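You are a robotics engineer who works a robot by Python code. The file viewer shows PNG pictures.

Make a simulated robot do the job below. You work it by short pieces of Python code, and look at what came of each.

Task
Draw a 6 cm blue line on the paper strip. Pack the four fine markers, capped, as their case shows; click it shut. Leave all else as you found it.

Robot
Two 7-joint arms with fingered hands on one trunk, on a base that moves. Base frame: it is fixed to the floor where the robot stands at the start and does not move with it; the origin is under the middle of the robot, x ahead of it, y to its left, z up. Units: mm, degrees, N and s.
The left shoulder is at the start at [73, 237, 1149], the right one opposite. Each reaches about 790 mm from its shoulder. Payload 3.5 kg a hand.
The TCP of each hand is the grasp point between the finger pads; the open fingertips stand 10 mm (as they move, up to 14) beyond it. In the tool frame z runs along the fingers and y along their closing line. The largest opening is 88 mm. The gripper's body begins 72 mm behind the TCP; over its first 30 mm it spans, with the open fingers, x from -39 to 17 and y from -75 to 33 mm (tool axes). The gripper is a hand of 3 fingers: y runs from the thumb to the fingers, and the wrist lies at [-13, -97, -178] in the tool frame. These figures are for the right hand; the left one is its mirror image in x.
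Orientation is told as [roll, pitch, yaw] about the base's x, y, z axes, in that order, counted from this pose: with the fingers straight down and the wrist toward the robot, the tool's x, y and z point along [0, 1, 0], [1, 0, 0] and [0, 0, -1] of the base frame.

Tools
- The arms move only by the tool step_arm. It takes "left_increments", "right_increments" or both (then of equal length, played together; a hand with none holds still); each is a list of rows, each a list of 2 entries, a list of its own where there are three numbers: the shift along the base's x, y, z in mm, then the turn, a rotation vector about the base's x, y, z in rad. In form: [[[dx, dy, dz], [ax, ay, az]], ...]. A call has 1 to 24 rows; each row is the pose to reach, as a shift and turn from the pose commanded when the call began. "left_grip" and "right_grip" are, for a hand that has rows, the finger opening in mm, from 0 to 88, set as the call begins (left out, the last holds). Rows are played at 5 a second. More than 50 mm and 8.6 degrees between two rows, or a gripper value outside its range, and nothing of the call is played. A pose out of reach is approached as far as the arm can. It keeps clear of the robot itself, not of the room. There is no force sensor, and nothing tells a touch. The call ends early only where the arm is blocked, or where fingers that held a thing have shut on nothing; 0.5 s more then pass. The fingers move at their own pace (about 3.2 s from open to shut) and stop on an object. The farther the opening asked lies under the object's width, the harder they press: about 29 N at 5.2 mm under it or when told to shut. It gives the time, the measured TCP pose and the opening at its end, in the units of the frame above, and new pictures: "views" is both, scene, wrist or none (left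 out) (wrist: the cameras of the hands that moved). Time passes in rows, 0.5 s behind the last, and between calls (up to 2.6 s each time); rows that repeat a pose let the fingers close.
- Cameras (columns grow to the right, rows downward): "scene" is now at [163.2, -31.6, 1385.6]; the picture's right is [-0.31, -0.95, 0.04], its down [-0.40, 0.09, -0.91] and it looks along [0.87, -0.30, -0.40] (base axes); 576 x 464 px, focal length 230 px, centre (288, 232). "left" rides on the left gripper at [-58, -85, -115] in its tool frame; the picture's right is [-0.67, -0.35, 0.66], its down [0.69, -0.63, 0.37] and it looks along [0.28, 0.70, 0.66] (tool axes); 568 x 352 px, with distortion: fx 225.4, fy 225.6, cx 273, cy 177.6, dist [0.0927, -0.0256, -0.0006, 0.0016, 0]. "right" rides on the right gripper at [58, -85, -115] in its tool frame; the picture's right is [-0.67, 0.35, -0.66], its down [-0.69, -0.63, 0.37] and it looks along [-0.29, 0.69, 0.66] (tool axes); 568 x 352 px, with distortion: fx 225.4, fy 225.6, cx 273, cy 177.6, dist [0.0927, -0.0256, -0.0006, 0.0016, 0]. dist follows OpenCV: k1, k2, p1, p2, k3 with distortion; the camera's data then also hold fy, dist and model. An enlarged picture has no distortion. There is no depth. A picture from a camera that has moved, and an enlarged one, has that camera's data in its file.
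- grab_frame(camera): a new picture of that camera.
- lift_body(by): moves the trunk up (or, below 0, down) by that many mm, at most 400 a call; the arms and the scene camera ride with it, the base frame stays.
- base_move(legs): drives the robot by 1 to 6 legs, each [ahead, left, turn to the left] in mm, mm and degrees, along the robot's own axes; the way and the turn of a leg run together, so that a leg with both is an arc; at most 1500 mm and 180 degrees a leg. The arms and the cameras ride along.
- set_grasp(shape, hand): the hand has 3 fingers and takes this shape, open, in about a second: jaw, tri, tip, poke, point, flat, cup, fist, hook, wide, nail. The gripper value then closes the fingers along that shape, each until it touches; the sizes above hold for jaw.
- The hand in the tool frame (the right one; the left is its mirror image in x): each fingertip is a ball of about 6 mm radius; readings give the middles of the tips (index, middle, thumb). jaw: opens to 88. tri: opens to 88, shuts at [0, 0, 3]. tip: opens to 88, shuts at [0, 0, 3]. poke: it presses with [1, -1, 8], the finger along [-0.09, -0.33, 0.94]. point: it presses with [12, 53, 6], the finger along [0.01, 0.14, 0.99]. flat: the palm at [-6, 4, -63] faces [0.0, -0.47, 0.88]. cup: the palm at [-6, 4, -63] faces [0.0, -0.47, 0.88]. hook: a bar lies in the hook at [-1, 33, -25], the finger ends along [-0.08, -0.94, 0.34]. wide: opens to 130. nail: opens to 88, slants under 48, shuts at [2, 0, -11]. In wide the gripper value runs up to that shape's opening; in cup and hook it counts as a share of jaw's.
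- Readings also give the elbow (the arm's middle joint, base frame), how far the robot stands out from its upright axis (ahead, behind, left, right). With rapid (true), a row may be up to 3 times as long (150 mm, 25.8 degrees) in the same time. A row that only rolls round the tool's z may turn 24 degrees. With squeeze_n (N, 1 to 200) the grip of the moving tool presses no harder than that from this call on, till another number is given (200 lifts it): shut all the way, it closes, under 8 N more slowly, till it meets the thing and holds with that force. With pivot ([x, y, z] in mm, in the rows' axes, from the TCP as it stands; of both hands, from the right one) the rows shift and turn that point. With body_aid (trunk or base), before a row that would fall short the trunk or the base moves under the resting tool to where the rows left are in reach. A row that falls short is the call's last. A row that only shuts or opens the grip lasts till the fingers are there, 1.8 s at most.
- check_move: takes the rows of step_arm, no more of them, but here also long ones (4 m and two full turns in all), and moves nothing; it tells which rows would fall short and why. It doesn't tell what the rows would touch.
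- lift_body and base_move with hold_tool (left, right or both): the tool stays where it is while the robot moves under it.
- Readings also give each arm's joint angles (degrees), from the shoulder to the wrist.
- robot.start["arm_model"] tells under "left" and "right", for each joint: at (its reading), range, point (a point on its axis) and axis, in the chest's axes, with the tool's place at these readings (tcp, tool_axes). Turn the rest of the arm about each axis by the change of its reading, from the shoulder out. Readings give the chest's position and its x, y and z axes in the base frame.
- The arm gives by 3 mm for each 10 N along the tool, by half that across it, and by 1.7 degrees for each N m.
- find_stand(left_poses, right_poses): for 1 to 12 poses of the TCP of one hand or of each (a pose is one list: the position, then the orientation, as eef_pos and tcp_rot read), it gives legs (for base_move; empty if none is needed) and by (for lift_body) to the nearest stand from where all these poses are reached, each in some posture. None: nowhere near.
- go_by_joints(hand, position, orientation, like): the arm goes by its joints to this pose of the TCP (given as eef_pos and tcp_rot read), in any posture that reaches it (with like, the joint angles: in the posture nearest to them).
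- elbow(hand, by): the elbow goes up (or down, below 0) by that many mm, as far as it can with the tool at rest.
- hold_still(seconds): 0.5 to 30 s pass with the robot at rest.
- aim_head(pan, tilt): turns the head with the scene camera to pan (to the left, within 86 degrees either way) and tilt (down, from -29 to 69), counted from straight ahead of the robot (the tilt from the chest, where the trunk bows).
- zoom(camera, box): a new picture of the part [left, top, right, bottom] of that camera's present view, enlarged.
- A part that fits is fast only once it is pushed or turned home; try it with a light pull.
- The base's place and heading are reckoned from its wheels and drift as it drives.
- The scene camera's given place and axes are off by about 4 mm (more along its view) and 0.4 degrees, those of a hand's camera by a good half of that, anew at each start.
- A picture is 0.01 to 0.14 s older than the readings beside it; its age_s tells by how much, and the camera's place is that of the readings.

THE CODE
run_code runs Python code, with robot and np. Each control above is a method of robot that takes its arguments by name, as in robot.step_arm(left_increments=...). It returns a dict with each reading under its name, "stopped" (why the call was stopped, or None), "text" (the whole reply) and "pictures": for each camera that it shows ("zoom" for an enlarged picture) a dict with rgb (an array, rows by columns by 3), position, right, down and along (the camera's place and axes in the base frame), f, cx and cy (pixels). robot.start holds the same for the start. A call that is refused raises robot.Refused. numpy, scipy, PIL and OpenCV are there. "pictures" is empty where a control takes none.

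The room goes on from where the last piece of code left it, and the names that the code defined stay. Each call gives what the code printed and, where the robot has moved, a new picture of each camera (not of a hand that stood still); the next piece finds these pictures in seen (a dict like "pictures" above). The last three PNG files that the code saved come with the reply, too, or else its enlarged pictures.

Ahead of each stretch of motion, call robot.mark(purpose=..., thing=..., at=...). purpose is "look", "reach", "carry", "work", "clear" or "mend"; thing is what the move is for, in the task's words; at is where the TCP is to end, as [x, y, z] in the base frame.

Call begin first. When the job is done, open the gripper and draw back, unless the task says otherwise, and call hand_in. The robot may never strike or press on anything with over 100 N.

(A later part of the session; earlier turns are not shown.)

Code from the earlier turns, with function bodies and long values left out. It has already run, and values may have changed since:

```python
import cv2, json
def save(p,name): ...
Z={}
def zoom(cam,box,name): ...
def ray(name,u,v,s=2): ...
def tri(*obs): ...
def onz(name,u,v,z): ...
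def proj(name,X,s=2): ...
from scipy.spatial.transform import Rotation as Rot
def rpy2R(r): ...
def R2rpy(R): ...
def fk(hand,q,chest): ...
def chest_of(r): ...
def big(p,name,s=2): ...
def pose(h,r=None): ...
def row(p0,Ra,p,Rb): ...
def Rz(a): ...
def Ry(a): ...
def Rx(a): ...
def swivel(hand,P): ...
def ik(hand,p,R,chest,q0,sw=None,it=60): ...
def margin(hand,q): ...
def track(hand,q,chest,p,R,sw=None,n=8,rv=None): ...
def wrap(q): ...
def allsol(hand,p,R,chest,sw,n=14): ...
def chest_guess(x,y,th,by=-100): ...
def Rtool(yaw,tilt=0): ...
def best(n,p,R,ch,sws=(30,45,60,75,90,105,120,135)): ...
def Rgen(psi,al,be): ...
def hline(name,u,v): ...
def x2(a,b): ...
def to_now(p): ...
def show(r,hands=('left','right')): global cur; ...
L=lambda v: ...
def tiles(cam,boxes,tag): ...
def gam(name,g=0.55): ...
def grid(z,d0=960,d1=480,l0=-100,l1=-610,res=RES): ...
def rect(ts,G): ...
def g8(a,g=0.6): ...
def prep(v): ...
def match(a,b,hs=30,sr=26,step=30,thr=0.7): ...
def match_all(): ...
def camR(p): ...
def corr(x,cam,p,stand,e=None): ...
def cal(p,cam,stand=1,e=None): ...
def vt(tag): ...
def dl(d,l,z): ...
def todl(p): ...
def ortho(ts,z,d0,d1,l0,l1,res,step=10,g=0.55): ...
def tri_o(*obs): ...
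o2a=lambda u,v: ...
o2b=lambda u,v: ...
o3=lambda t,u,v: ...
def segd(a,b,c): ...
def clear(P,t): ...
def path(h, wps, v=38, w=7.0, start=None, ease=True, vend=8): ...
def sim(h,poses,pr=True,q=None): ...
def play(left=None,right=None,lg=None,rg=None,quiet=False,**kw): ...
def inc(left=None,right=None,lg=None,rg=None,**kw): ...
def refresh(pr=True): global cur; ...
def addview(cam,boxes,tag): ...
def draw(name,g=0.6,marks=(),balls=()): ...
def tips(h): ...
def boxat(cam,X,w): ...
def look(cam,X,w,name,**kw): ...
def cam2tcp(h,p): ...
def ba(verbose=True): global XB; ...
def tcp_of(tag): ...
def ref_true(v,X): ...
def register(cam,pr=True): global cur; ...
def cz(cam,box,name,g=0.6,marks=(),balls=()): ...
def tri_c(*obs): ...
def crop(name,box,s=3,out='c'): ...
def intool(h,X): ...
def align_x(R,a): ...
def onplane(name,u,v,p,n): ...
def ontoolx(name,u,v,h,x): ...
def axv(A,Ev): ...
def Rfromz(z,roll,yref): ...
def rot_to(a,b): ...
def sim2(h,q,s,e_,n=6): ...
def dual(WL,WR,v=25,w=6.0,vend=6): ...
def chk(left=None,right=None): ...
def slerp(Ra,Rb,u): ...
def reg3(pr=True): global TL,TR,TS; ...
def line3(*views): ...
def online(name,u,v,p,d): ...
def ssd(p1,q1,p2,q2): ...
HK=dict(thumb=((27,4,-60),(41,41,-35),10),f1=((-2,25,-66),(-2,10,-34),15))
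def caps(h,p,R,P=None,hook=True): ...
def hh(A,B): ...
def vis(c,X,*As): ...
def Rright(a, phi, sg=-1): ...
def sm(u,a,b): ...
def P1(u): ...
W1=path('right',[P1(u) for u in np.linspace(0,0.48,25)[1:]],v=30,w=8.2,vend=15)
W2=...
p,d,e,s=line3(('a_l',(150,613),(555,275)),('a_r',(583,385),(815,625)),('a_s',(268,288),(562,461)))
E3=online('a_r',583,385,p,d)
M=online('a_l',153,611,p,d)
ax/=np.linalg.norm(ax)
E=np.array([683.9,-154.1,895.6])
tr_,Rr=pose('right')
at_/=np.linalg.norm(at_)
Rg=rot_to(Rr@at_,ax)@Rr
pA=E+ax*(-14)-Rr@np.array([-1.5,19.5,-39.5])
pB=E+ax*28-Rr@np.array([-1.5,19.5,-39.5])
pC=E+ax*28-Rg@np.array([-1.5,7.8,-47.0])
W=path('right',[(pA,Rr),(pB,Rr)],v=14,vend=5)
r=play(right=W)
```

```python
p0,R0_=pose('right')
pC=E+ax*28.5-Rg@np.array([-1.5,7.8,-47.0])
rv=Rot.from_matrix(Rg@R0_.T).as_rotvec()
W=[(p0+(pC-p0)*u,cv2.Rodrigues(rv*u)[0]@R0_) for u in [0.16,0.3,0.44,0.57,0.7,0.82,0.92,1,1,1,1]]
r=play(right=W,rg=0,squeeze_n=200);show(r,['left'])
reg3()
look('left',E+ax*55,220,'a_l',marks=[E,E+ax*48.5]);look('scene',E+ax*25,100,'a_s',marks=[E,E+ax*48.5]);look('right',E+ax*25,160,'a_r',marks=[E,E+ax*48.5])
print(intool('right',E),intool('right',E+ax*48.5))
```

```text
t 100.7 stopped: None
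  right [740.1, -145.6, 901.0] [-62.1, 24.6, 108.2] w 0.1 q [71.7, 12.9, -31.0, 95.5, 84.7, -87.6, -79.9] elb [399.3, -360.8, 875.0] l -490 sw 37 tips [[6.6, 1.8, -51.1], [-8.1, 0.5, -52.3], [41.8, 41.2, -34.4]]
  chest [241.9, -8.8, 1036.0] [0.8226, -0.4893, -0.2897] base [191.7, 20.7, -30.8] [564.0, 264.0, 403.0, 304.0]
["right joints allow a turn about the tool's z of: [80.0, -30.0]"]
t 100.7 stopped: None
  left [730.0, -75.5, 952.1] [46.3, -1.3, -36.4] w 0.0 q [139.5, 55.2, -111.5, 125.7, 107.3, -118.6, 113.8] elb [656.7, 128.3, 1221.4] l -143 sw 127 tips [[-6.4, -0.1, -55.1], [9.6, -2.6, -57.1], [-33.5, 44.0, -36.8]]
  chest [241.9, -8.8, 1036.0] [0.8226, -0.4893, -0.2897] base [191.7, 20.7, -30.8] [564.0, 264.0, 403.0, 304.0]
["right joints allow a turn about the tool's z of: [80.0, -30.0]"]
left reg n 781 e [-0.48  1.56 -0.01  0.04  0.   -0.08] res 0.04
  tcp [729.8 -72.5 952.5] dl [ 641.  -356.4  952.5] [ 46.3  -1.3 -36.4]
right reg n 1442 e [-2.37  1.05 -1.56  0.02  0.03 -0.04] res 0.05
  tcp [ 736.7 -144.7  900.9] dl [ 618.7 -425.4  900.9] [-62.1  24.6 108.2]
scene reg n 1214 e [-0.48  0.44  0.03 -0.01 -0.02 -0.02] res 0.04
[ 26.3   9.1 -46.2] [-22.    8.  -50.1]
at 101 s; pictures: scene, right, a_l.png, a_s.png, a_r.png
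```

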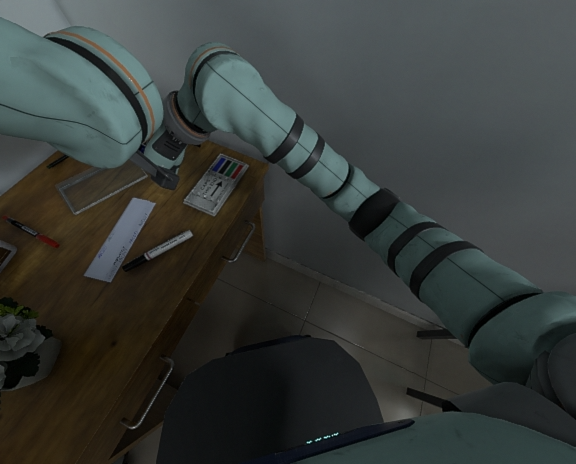

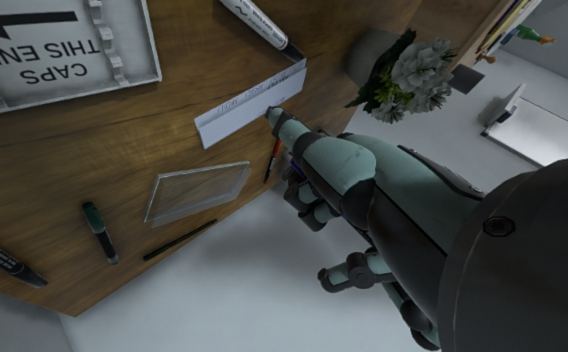

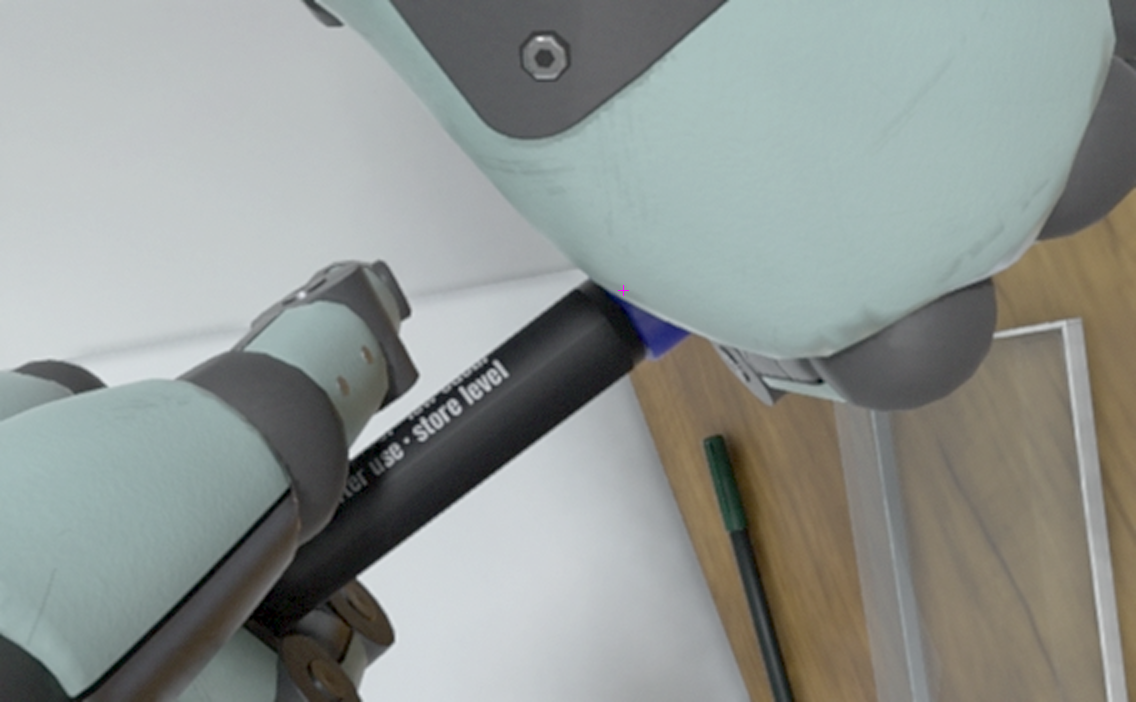

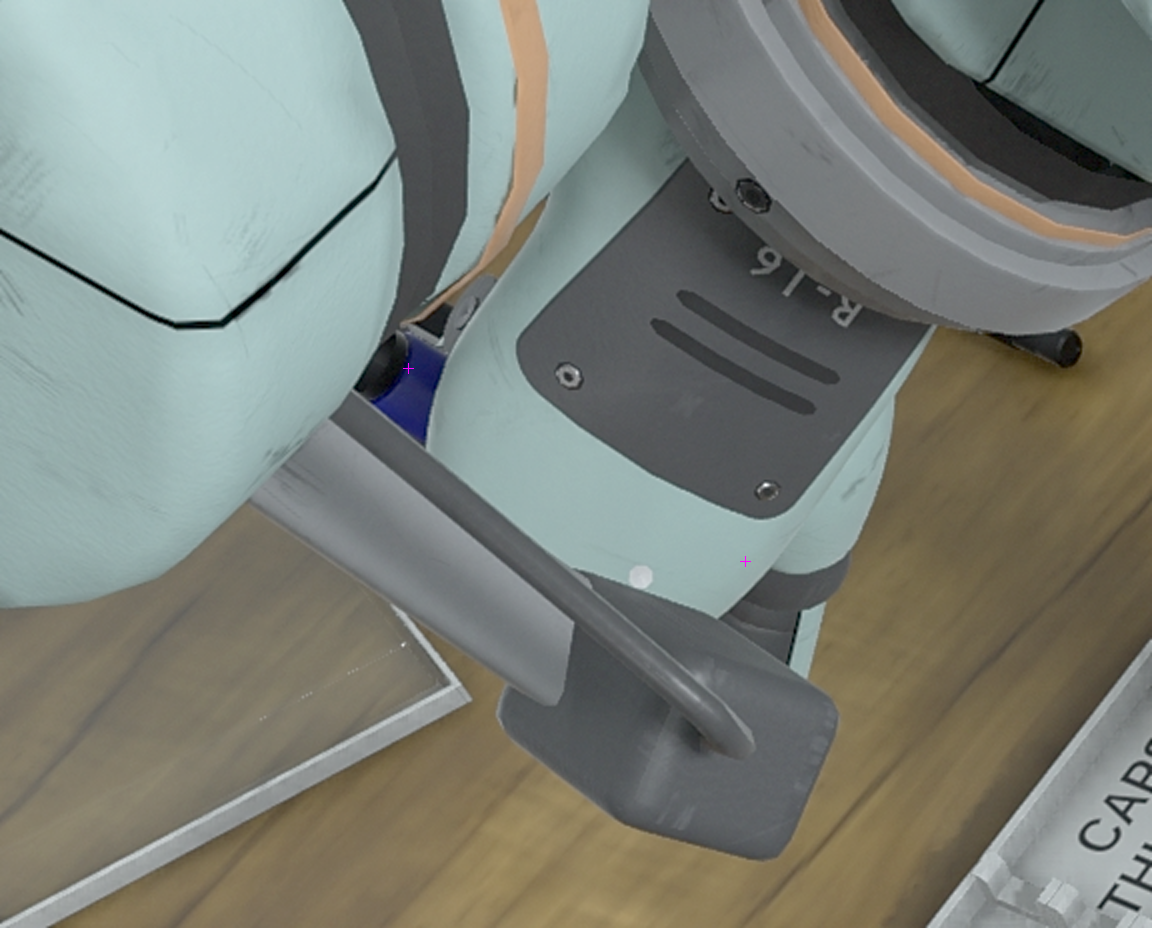

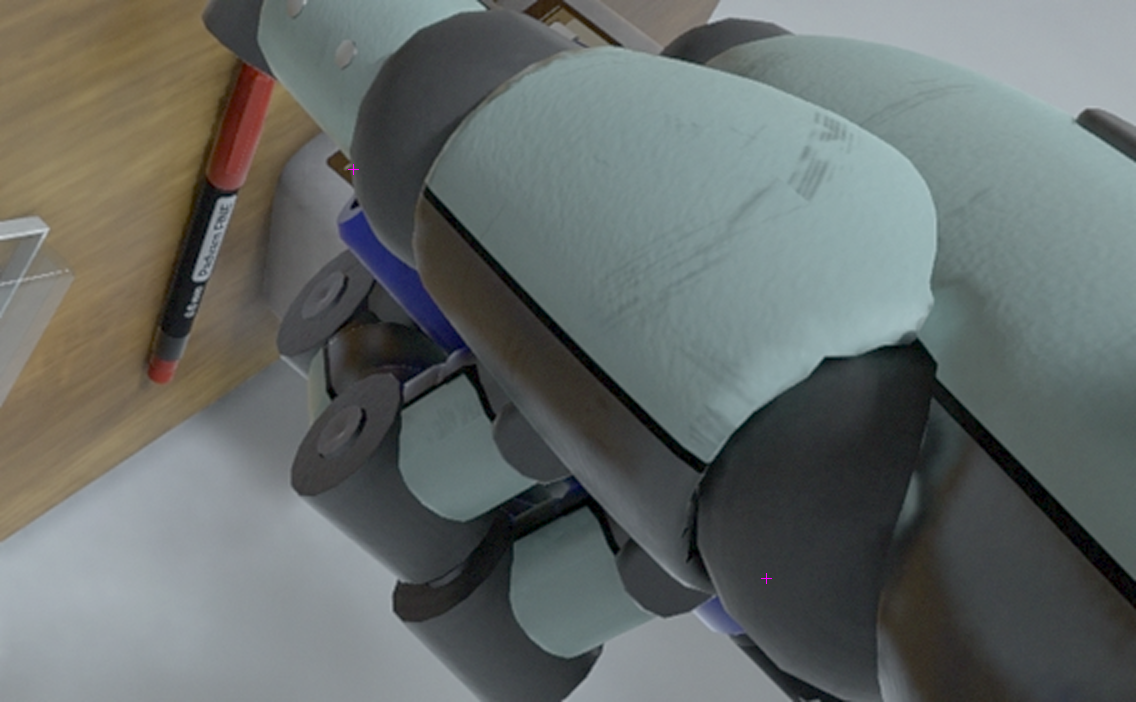

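```python
Mn,e=tri(('a_l',627,316),('a_s',398,370));print(Mn,e,intool('right',Mn))
Mn,e=tri(('a_l',627,316),('a_s',398,370),('a_r',742,604));print(Mn,e,intool('right',Mn),intool('left',Mn))
c,d1=ray('a_l',330,535);c,d2=ray('a_l',615,322);n=np.cross(d1,d2);n/=np.linalg.norm(n)
En=onplane('a_r',368,211,c,n);print(En,intool('right',En),np.linalg.norm(Mn-En))
axn=(Mn-En)/np.linalg.norm(Mn-En);print(axn.round(3).tolist())
Z['pre_l']=Z['a_l'];Z['pre_r']=Z['a_r']
PL0=pose('left');PR0=pose('right')
a_=ax.copy()
robot.mark(purpose='work',thing='cap of the blue marker',at=L(PL0[0]+a_*15))
r=inc(left=[a_*k for k in (1.5,4,7,10,13,15)]);show(r,['right'])
reg3()
look('left',E+ax*70,220,'a_l',marks=[Mn,Mn+a_*15]);look('scene',E+ax*25,100,'a_s',marks=[En,Mn]);look('right',E+ax*25,160,'a_r',marks=[En,Mn])
```

```text
[ 697.4 -129.7  936.3] [0.6 0.6] [-23.    9.4 -49.1]
[ 699.7 -130.   935.6] [0.8 1.  1.2] [-23.    8.8 -46.7] [-56.7   9.4 -34.6]
[ 688.2 -148.5  896.3] [ 21.6  12.5 -42.1] 44.952287639888596
[0.256, 0.413, 0.874]
t 102.3 stopped: None
  left [735.3, -68.7, 965.0] [46.4, -1.3, -36.4] w 0.0 q [140.6, 57.4, -111.1, 126.1, 107.9, -118.7, 111.6] elb [654.6, 142.5, 1226.1] l -129 sw 127 tips [[-6.4, -0.1, -55.1], [9.6, -2.6, -57.1], [-33.5, 44.0, -36.8]]
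  chest [241.8, -8.7, 1036.0] [0.8226, -0.4894, -0.2896] base [191.7, 20.7, -30.8] [564.0, 264.0, 413.0, 304.0]
["left joints allow a turn about the tool's z of: [110.0, -40.0]"]
t 102.3 stopped: None
  right [739.6, -145.1, 901.5] [-61.9, 24.7, 108.1] w 0.1 q [71.9, 12.9, -31.0, 95.6, 84.8, -87.8, -79.4] elb [400.6, -362.5, 876.0] l -492 sw 38 tips [[5.9, -1.4, -55.5], [-7.9, -2.3, -56.4], [32.4, 44.2, -36.2]]
  chest [241.8, -8.7, 1036.0] [0.8226, -0.4894, -0.2896] base [191.7, 20.7, -30.8] [564.0, 264.0, 413.0, 304.0]
["left joints allow a turn about the tool's z of: [110.0, -40.0]"]
left reg n 825 e [ 0.96  1.62 -0.38 -0.01 -0.02 -0.04] res 0.05
  tcp [733.6 -66.4 964.5] dl [ 646.9 -352.3  964.5] [ 46.4  -1.3 -36.4]
right reg n 1487 e [-1.8   0.6   0.26  0.08  0.18 -0.05] res 0.05
  tcp [ 736.7 -144.4  901.8] dl [ 618.7 -425.1  901.8] [-62.   24.6 108.2]
scene reg n 1312 e [-0.42  0.36  0.05 -0.   -0.01 -0.01] res 0.04
at 102 s; pictures: scene, left, a_l.png, a_s.png, a_r.png
```

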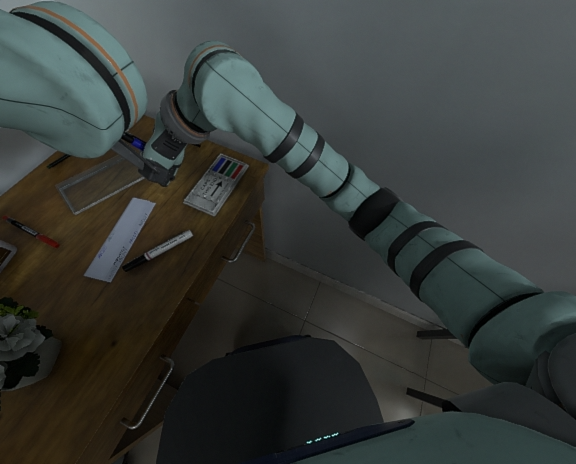

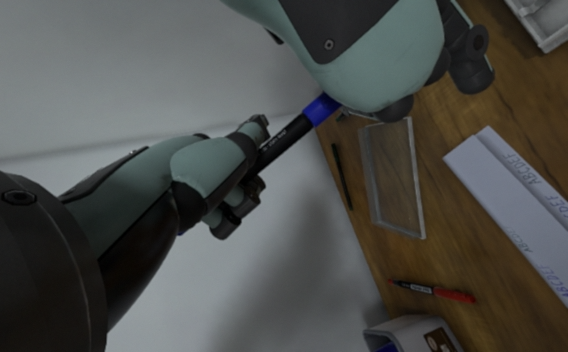

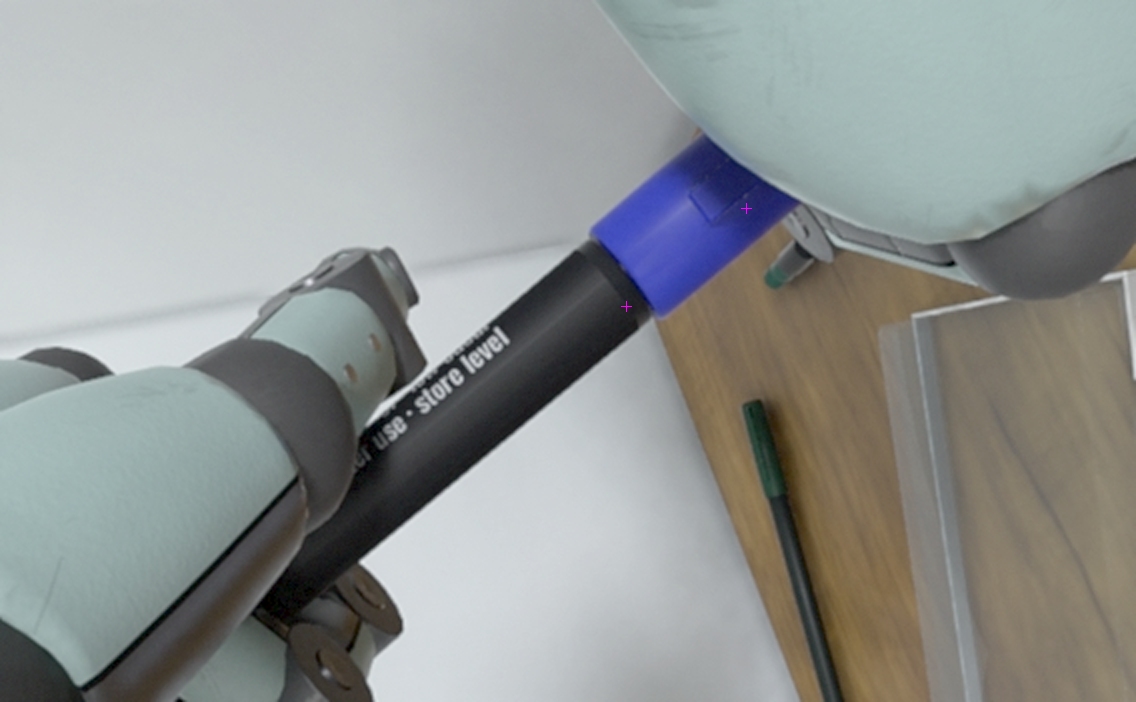

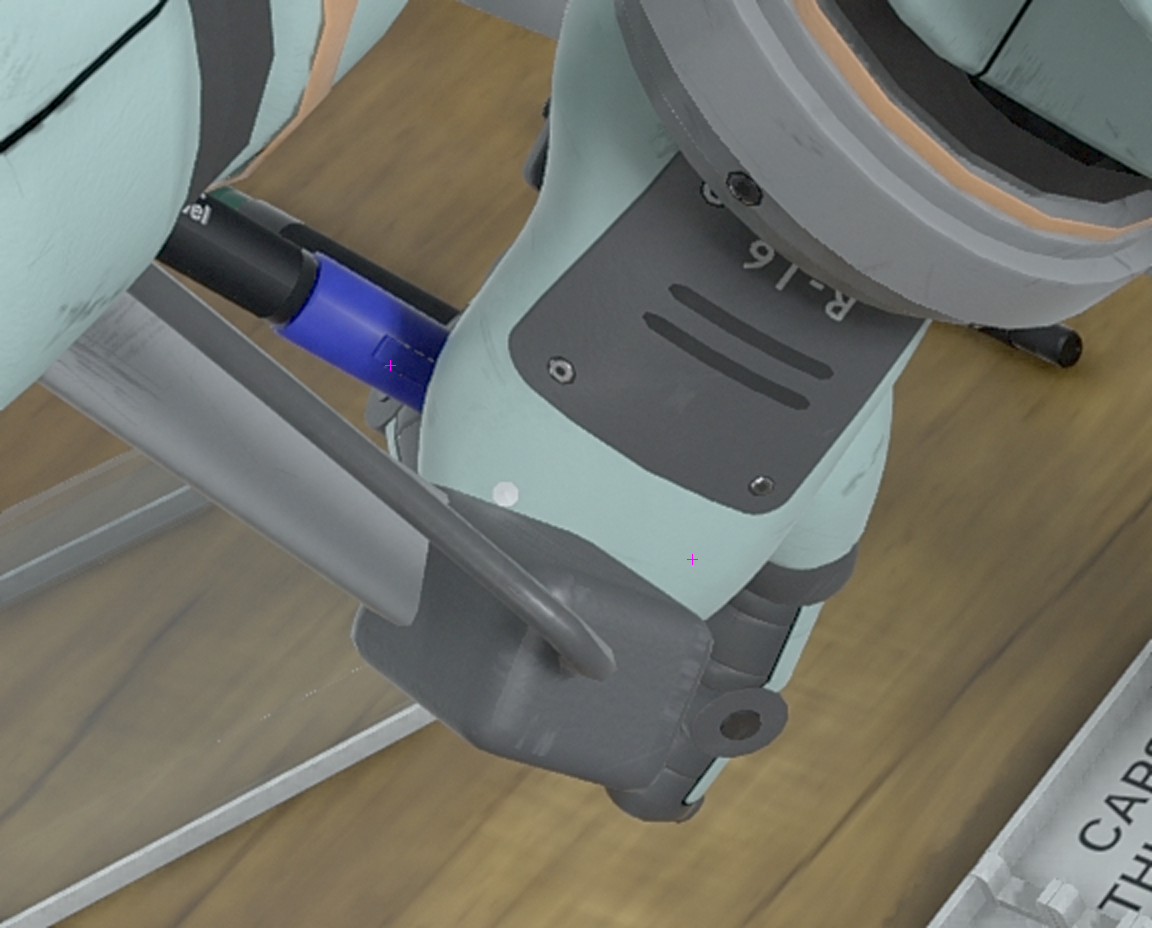

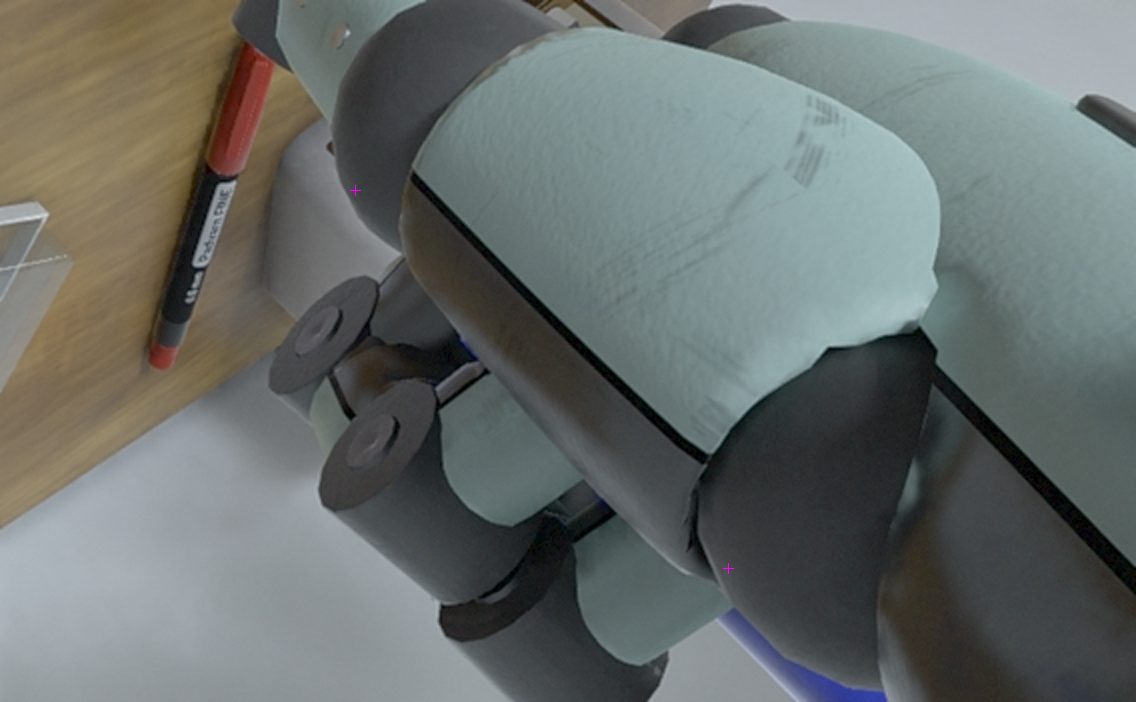

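```python
p,d,e,s=line3(('a_l',(340,515),(615,283)),('a_s',(185,225),(420,368)))
Mn,e=tri(('a_l',627,275),('a_s',299,290));print(Mn,e,intool('right',Mn),intool('left',Mn))
k=-15.0-intool('right',Mn)[0];print(k)
tl,Rl=pose('left')
HK['thumb']=((25,4,-60),(34,44,-36),10)
print(hh(caps('left',tl-a_*(k+2),Rl),caps('right',*pose('right'))))
robot.mark(purpose='mend',thing='cap of the blue marker',at=L(tl-a_*(k+2)))
ks=np.array([0.05,0.12,0.3,0.55,0.8,0.95,1])*(k+2)
r=inc(left=[-a_*x for x in ks],right=[[0,0,0]]*len(ks),rg=16)
r=inc(right=[[0,0,0]]*12,rg=0)
reg3()
look('left',E+ax*55,220,'a_l');look('scene',E+ax*25,100,'a_s');look('right',E+ax*25,240,'a_r')
```

```text
[ 702.5 -126.1  948.2] [0.2 0.2] [-35.    6.2 -48.9] [-57.9   9.9 -36.7]
19.970661498289743
(np.float64(8.887910583047848), 'thenar', 'palm')
t 104.0 stopped: None
  left [728.4, -78.1, 946.9] [46.3, -1.2, -36.3] w 0.0 q [139.3, 54.1, -112.0, 125.5, 107.1, -118.2, 114.7] elb [656.5, 124.2, 1223.1] l -147 sw 128 tips [[-6.4, -0.1, -55.1], [9.6, -2.6, -57.1], [-33.5, 44.0, -36.8]]
  right [739.4, -145.4, 901.3] [-62.1, 24.7, 108.3] w 7.3 q [71.8, 13.0, -31.0, 95.6, 84.7, -87.7, -79.7] elb [396.8, -358.8, 873.9] l -487 sw 38 tips [[6.0, 3.1, -39.4], [-7.5, 3.6, -36.5], [41.9, 39.7, -35.0]]
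  chest [241.8, -8.9, 1036.0] [0.8226, -0.4893, -0.2897] base [191.7, 20.7, -30.8] [564.0, 264.0, 397.0, 304.0]
["left joints allow a turn about the tool's z of: [120.0, -40.0]", "right joints allow a turn about the tool's z of: [80.0, -30.0]"]
t 107.1 stopped: None
  right [739.7, -145.2, 901.0] [-62.0, 24.8, 108.1] w 0.0 q [71.8, 12.9, -31.1, 95.6, 84.7, -87.7, -79.6] elb [398.5, -361.0, 873.6] l -490 sw 38 tips [[7.1, 1.7, -51.9], [-9.0, -0.9, -54.3], [42.6, 40.1, -35.6]]
  chest [241.9, -8.8, 1036.0] [0.8226, -0.4893, -0.2897] base [191.7, 20.7, -30.8] [564.0, 264.0, 397.0, 304.0]
["right joints allow a turn about the tool's z of: [80.0, -30.0]"]
left reg n 743 e [ 0.35  0.31  0.51 -0.05 -0.11 -0.03] res 0.05
  tcp [727.9 -75.6 947.4] dl [ 638.  -358.4  947.4] [ 46.2  -1.4 -36.3]
right reg n 1440 e [-2.45  0.75 -1.35  0.08  0.01 -0.04] res 0.05
  tcp [ 736.6 -144.6  901.4] dl [ 618.6 -425.2  901.4] [-62.   24.7 108.2]
scene reg n 1180 e [-0.51  0.44 -0.02 -0.01 -0.02 -0.02] res 0.04
at 107 s; pictures: scene, left, a_l.png, a_s.png, a_r.png
```

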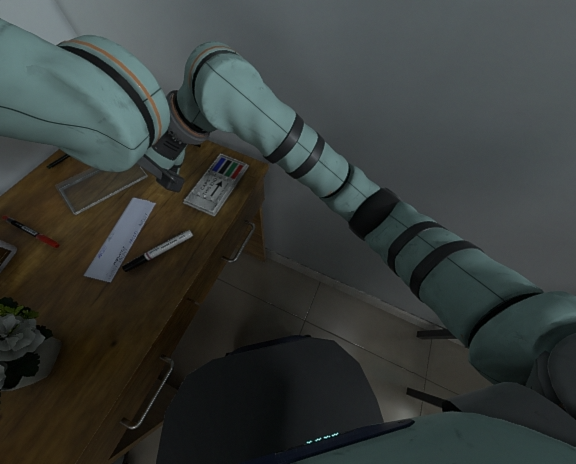

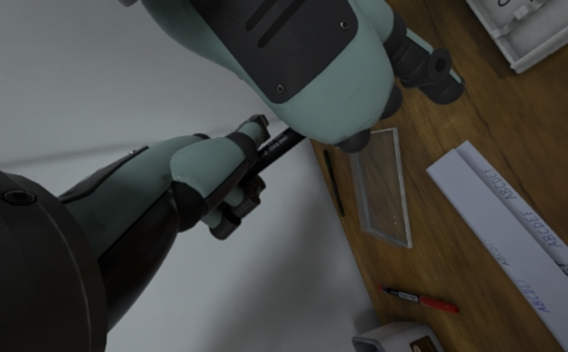

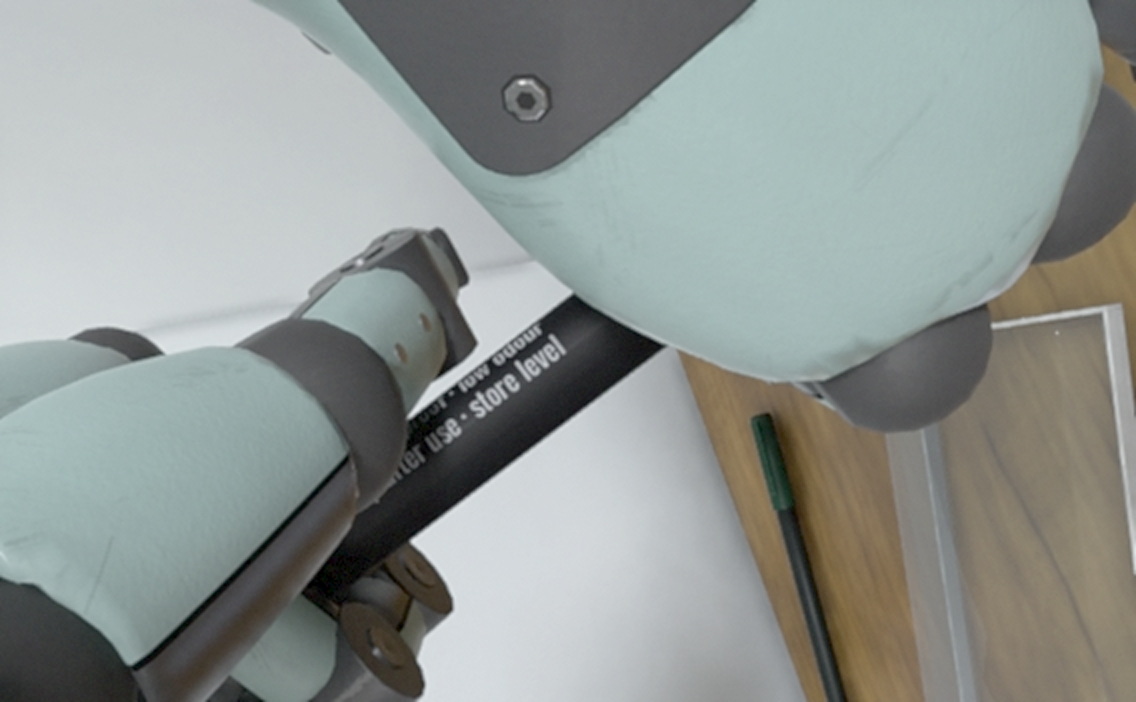

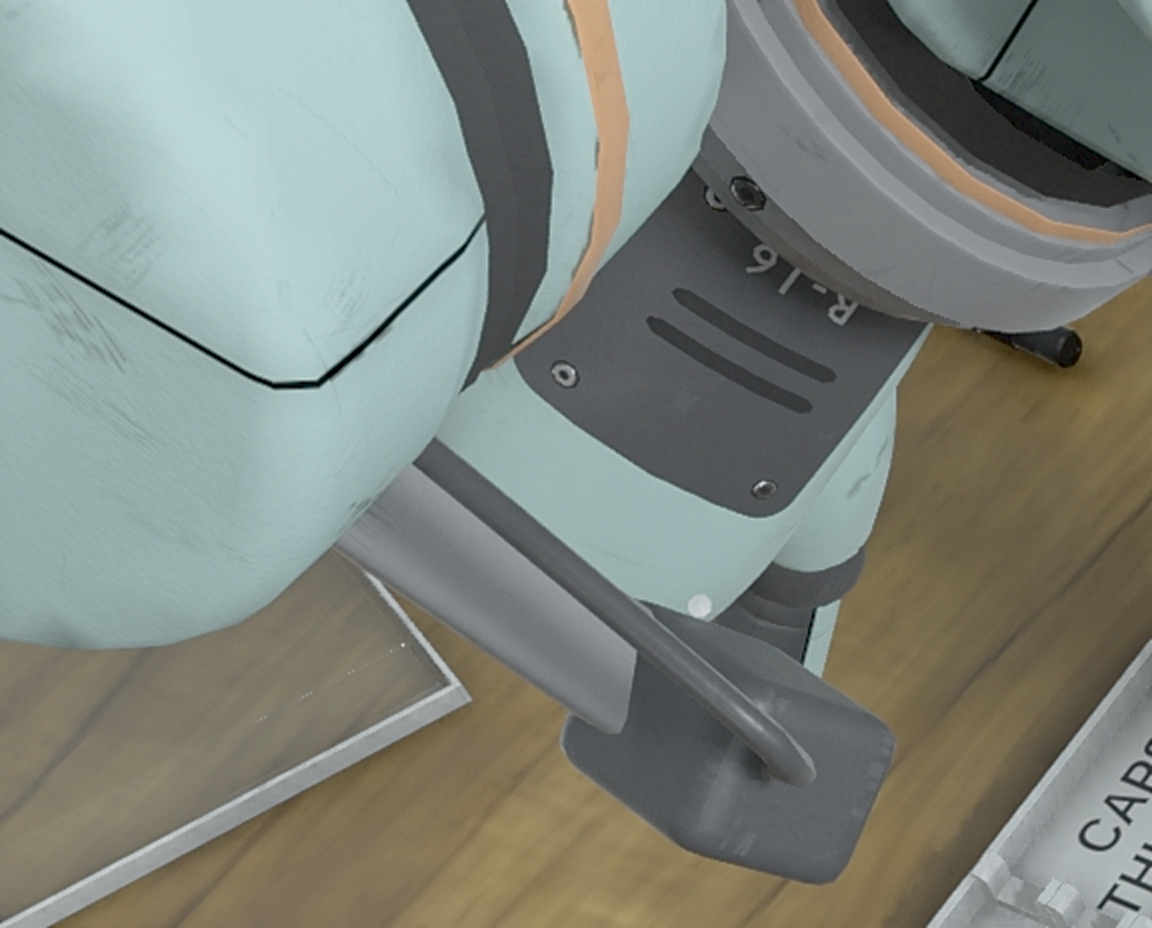

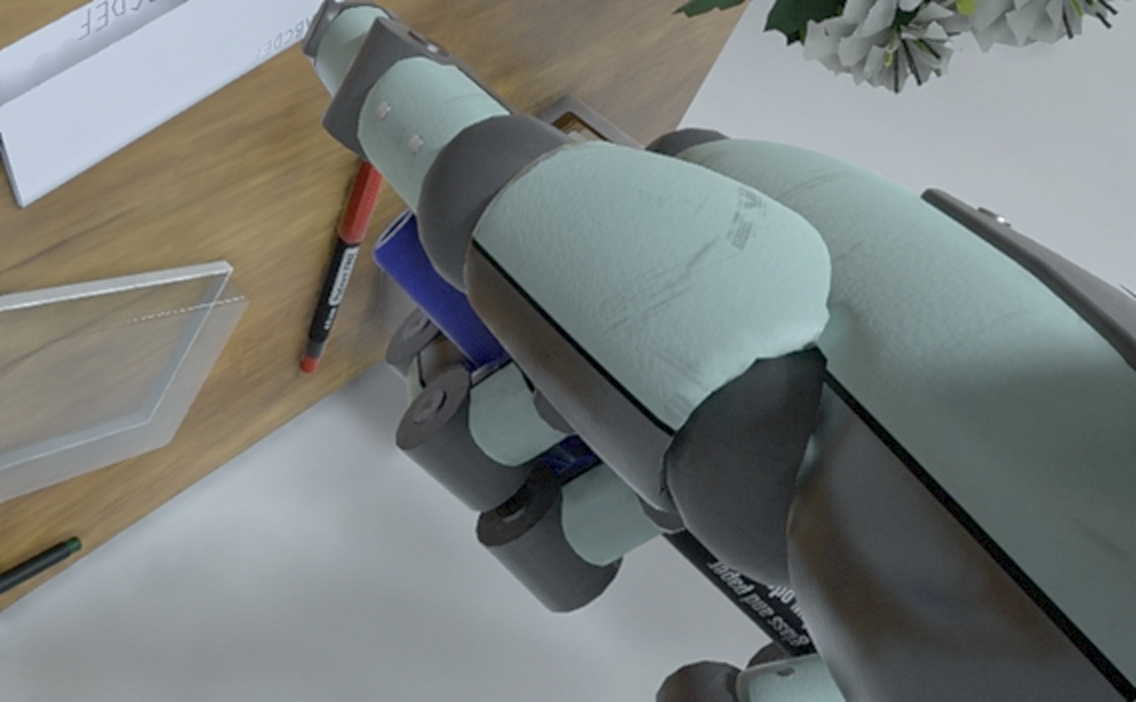

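```python
Z['pre_l']=Z['a_l'];Z['pre_r']=Z['a_r'];Z['pre_s']=Z['a_s']
PL0=pose('left');PR0=pose('right');cl0=Z['a_l']['position'].copy();cr0=Z['a_r']['position'].copy()
bl=boxat('left',E+ax*55,220);br=boxat('right',E+ax*25,240);bs=boxat('scene',E+ax*25,100)
robot.mark(purpose='work',thing='cap of the blue marker',at=L(PL0[0]+a_*8))
r=inc(left=[a_*k for k in (2,5,8)]);show(r,['right'])
reg3()
cz('left',bl,'a_l');cz('scene',bs,'a_s');cz('right',br,'a_r')
print((Z['a_l']['position']-cl0)@a_,(Z['a_r']['position']-cr0)@a_,(pose('left')[0]-PL0[0])@a_,(pose('right')[0]-PR0[0])@a_)
```

```text
t 108.2 stopped: None
  left [731.3, -75.5, 952.5] [46.6, -1.2, -36.4] w 0.0 q [139.6, 55.0, -111.8, 125.5, 107.2, -118.4, 113.6] elb [655.1, 128.2, 1225.6] l -143 sw 128 tips [[-6.4, -0.1, -55.1], [9.6, -2.6, -57.1], [-33.5, 44.0, -36.8]]
  chest [241.9, -8.8, 1036.0] [0.8226, -0.4894, -0.2897] base [191.7, 20.7, -30.8] [565.0, 264.0, 401.0, 304.0]
["left joints allow a turn about the tool's z of: [120.0, -40.0]"]
t 108.2 stopped: None
  right [739.9, -144.7, 901.4] [-61.7, 24.7, 108.2] w 0.0 q [72.1, 12.9, -31.1, 95.4, 84.7, -87.9, -79.2] elb [396.9, -362.5, 876.7] l -490 sw 38 tips [[6.4, -0.1, -55.4], [-8.5, -1.9, -57.0], [42.6, 40.1, -35.6]]
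  chest [241.9, -8.8, 1036.0] [0.8226, -0.4894, -0.2897] base [191.7, 20.7, -30.8] [565.0, 264.0, 401.0, 304.0]
["left joints allow a turn about the tool's z of: [120.0, -40.0]"]
left reg n 766 e [-0.21  1.38  0.88 -0.03 -0.11 -0.  ] res 0.05
  tcp [730.6 -72.7 951.9] dl [ 641.7 -356.9  951.9] [ 46.5  -1.3 -36.4]
right reg n 1432 e [-2.12  1.58  0.07  0.08  0.01  0.05] res 0.05
  tcp [ 736.9 -144.   901.8] dl [ 619.1 -424.8  901.8] [-61.7  24.6 108.2]
scene reg n 1220 e [-0.4   0.51  0.07 -0.01 -0.01 -0.02] res 0.04
5.331213212832484 1.2440810944806922 5.870655847362873 0.6925495693177258
at 108 s; pictures: scene, left, a_l.png, a_s.png, a_r.png
```

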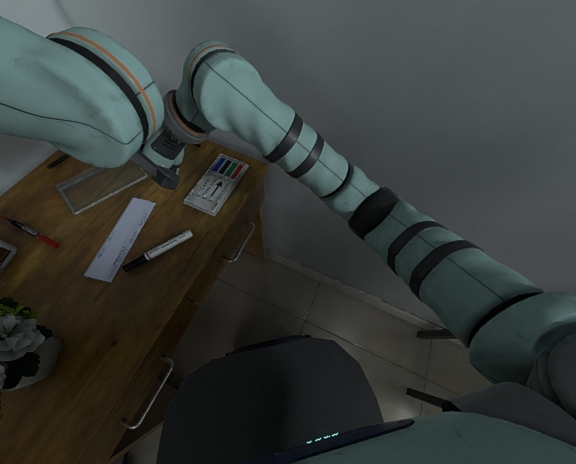

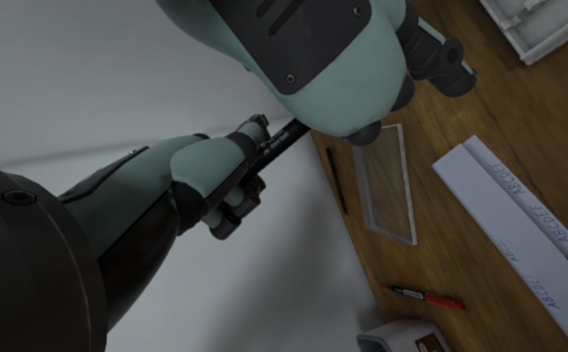

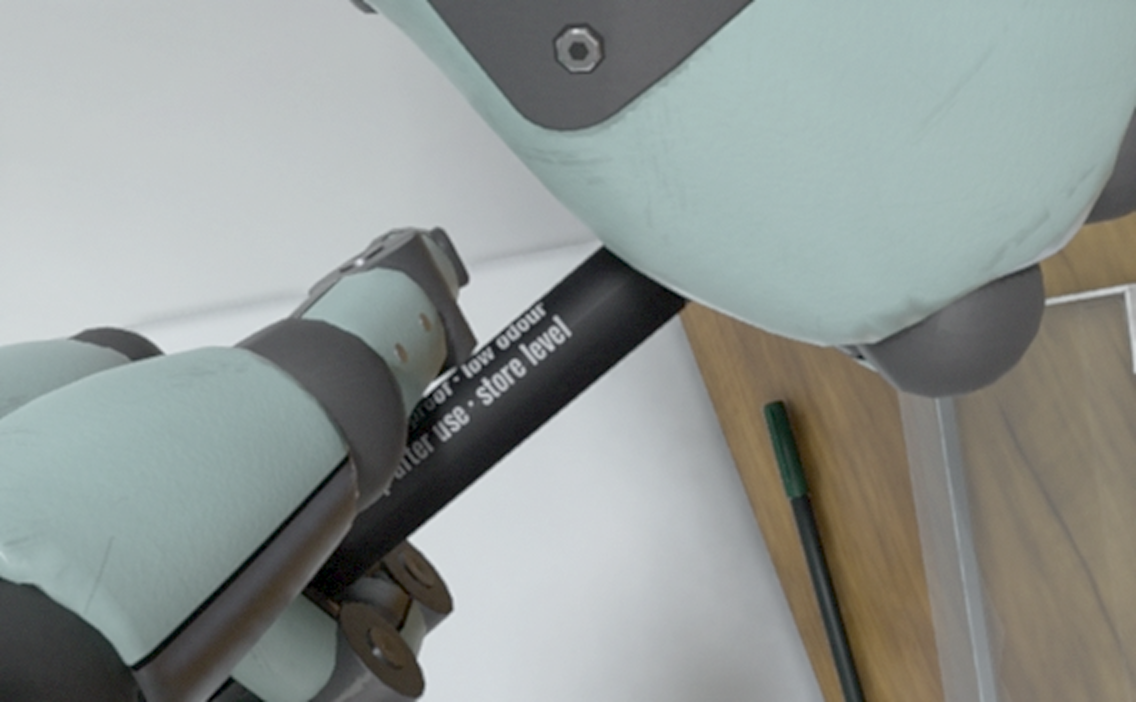

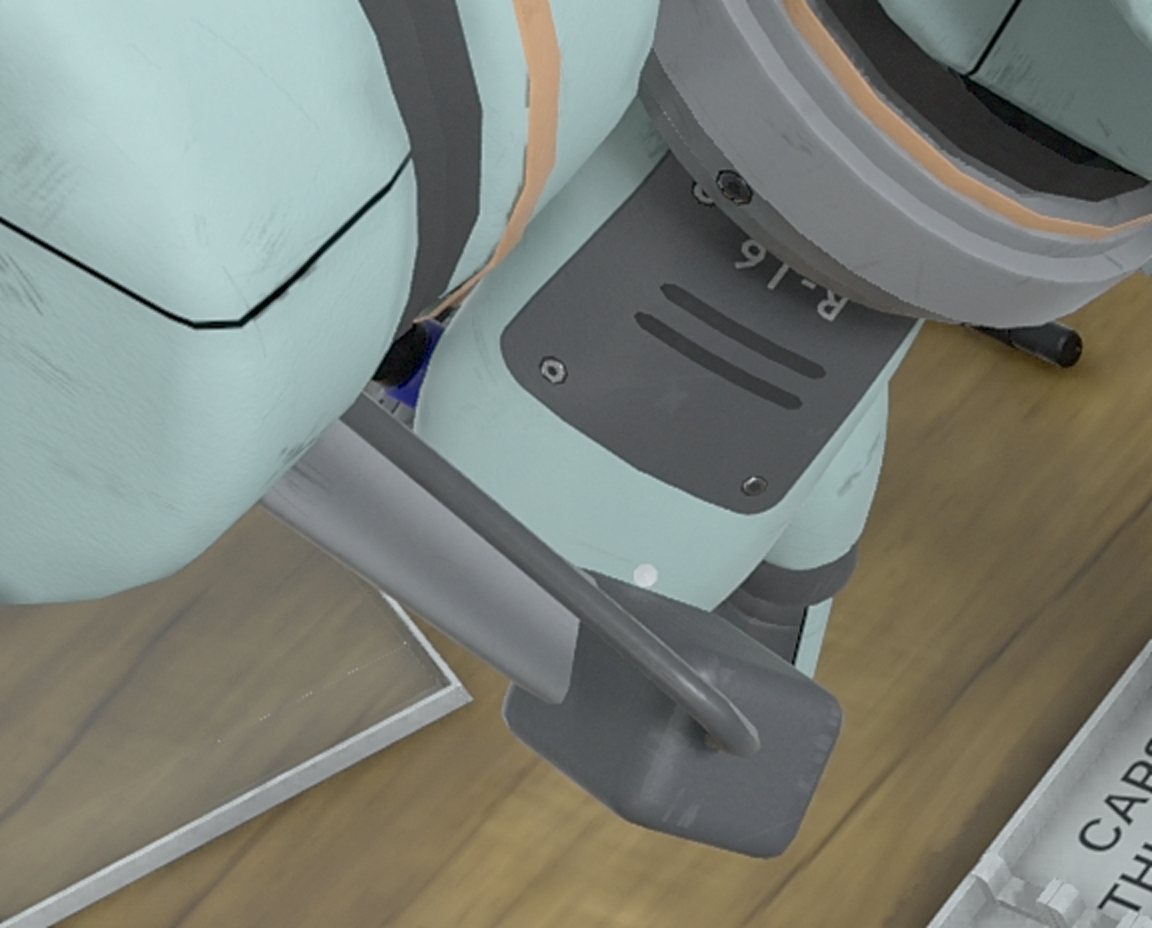

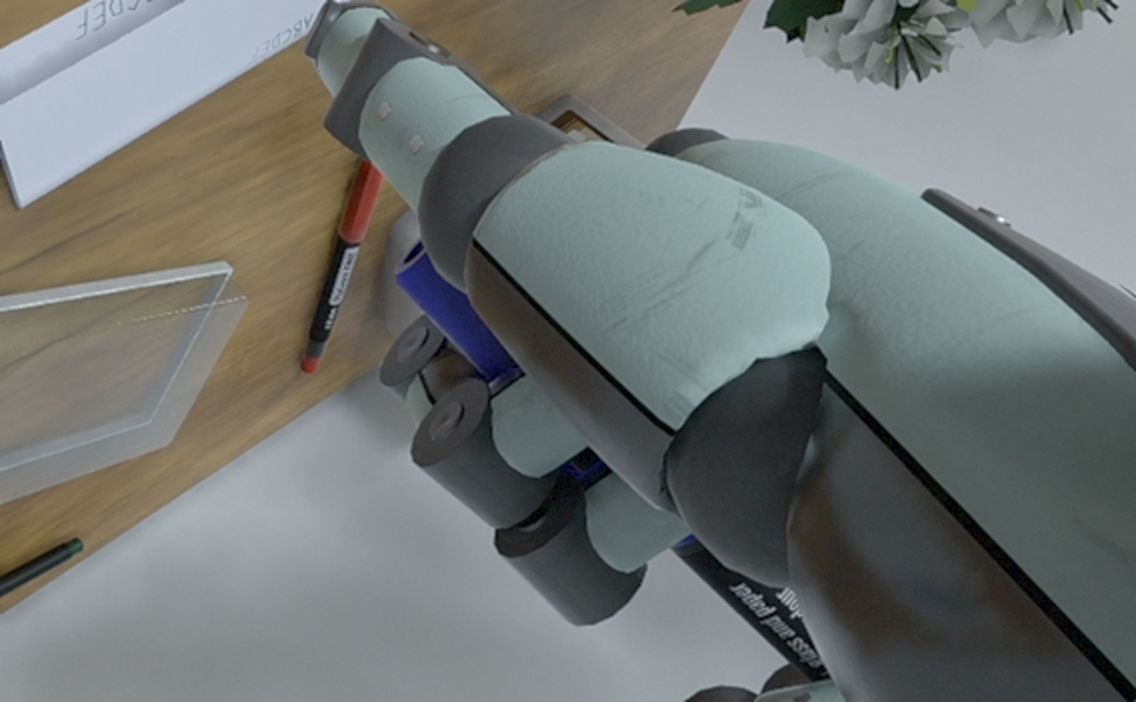

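```python
Z['p2_l']=Z['a_l'];Z['p2_r']=Z['a_r'];Z['p2_s']=Z['a_s']
robot.mark(purpose='work',thing='cap of the blue marker',at=L(PL0[0]+a_*15))
r=inc(left=[a_*k for k in (3.5,7)]);show(r,['right'])
reg3()
cz('left',bl,'a_l');cz('scene',bs,'a_s');cz('right',br,'a_r')
print((Z['a_l']['position']-cl0)@a_,(Z['a_r']['position']-cr0)@a_,(pose('left')[0]-PL0[0])@a_,(pose('right')[0]-PR0[0])@a_)
```

```text
t 109.7 stopped: None
  left [733.0, -69.9, 960.0] [46.2, -1.4, -36.3] w 0.0 q [140.4, 56.4, -111.7, 126.2, 107.6, -118.4, 112.8] elb [654.1, 135.9, 1226.4] l -135 sw 127 tips [[-6.4, -0.1, -55.1], [9.6, -2.6, -57.1], [-41.3, 41.2, -35.5]]
  chest [241.8, -8.8, 1036.0] [0.8226, -0.4893, -0.2897] base [191.7, 20.7, -30.8] [560.0, 264.0, 408.0, 304.0]
["left joints allow a turn about the tool's z of: [110.0, -40.0]"]
t 109.7 stopped: None
  right [739.0, -145.5, 900.6] [-61.9, 24.8, 108.1] w 0.0 q [71.9, 12.9, -31.1, 95.5, 84.6, -87.8, -79.4] elb [400.1, -359.0, 875.0] l -488 sw 38 tips [[6.6, 0.5, -54.3], [-8.5, -1.9, -57.0], [42.0, 39.4, -34.8]]
  chest [241.8, -8.8, 1036.0] [0.8226, -0.4893, -0.2897] base [191.7, 20.7, -30.8] [560.0, 264.0, 408.0, 304.0]
["left joints allow a turn about the tool's z of: [110.0, -40.0]"]
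left reg n 850 e [ 0.41 -0.94  1.14 -0.02 -0.12  0.  ] res 0.05
  tcp [730.9 -68.2 958.9] dl [ 643.7 -352.8  958.9] [ 46.4  -1.3 -36.3]
right reg n 1432 e [-2.32  0.45  0.19  0.1   0.1  -0.01] res 0.05
  tcp [ 736.7 -144.3  901.3] dl [ 618.8 -425.   901.3] [-61.9  24.7 108.2]
scene reg n 1258 e [-0.51  0.44  0.01 -0.01 -0.02 -0.02] res 0.04
13.422658105395733 0.4202301841217007 13.891734728974605 0.1148475661339063
at 110 s; pictures: scene, left, a_l.png, a_s.png, a_r.png
```

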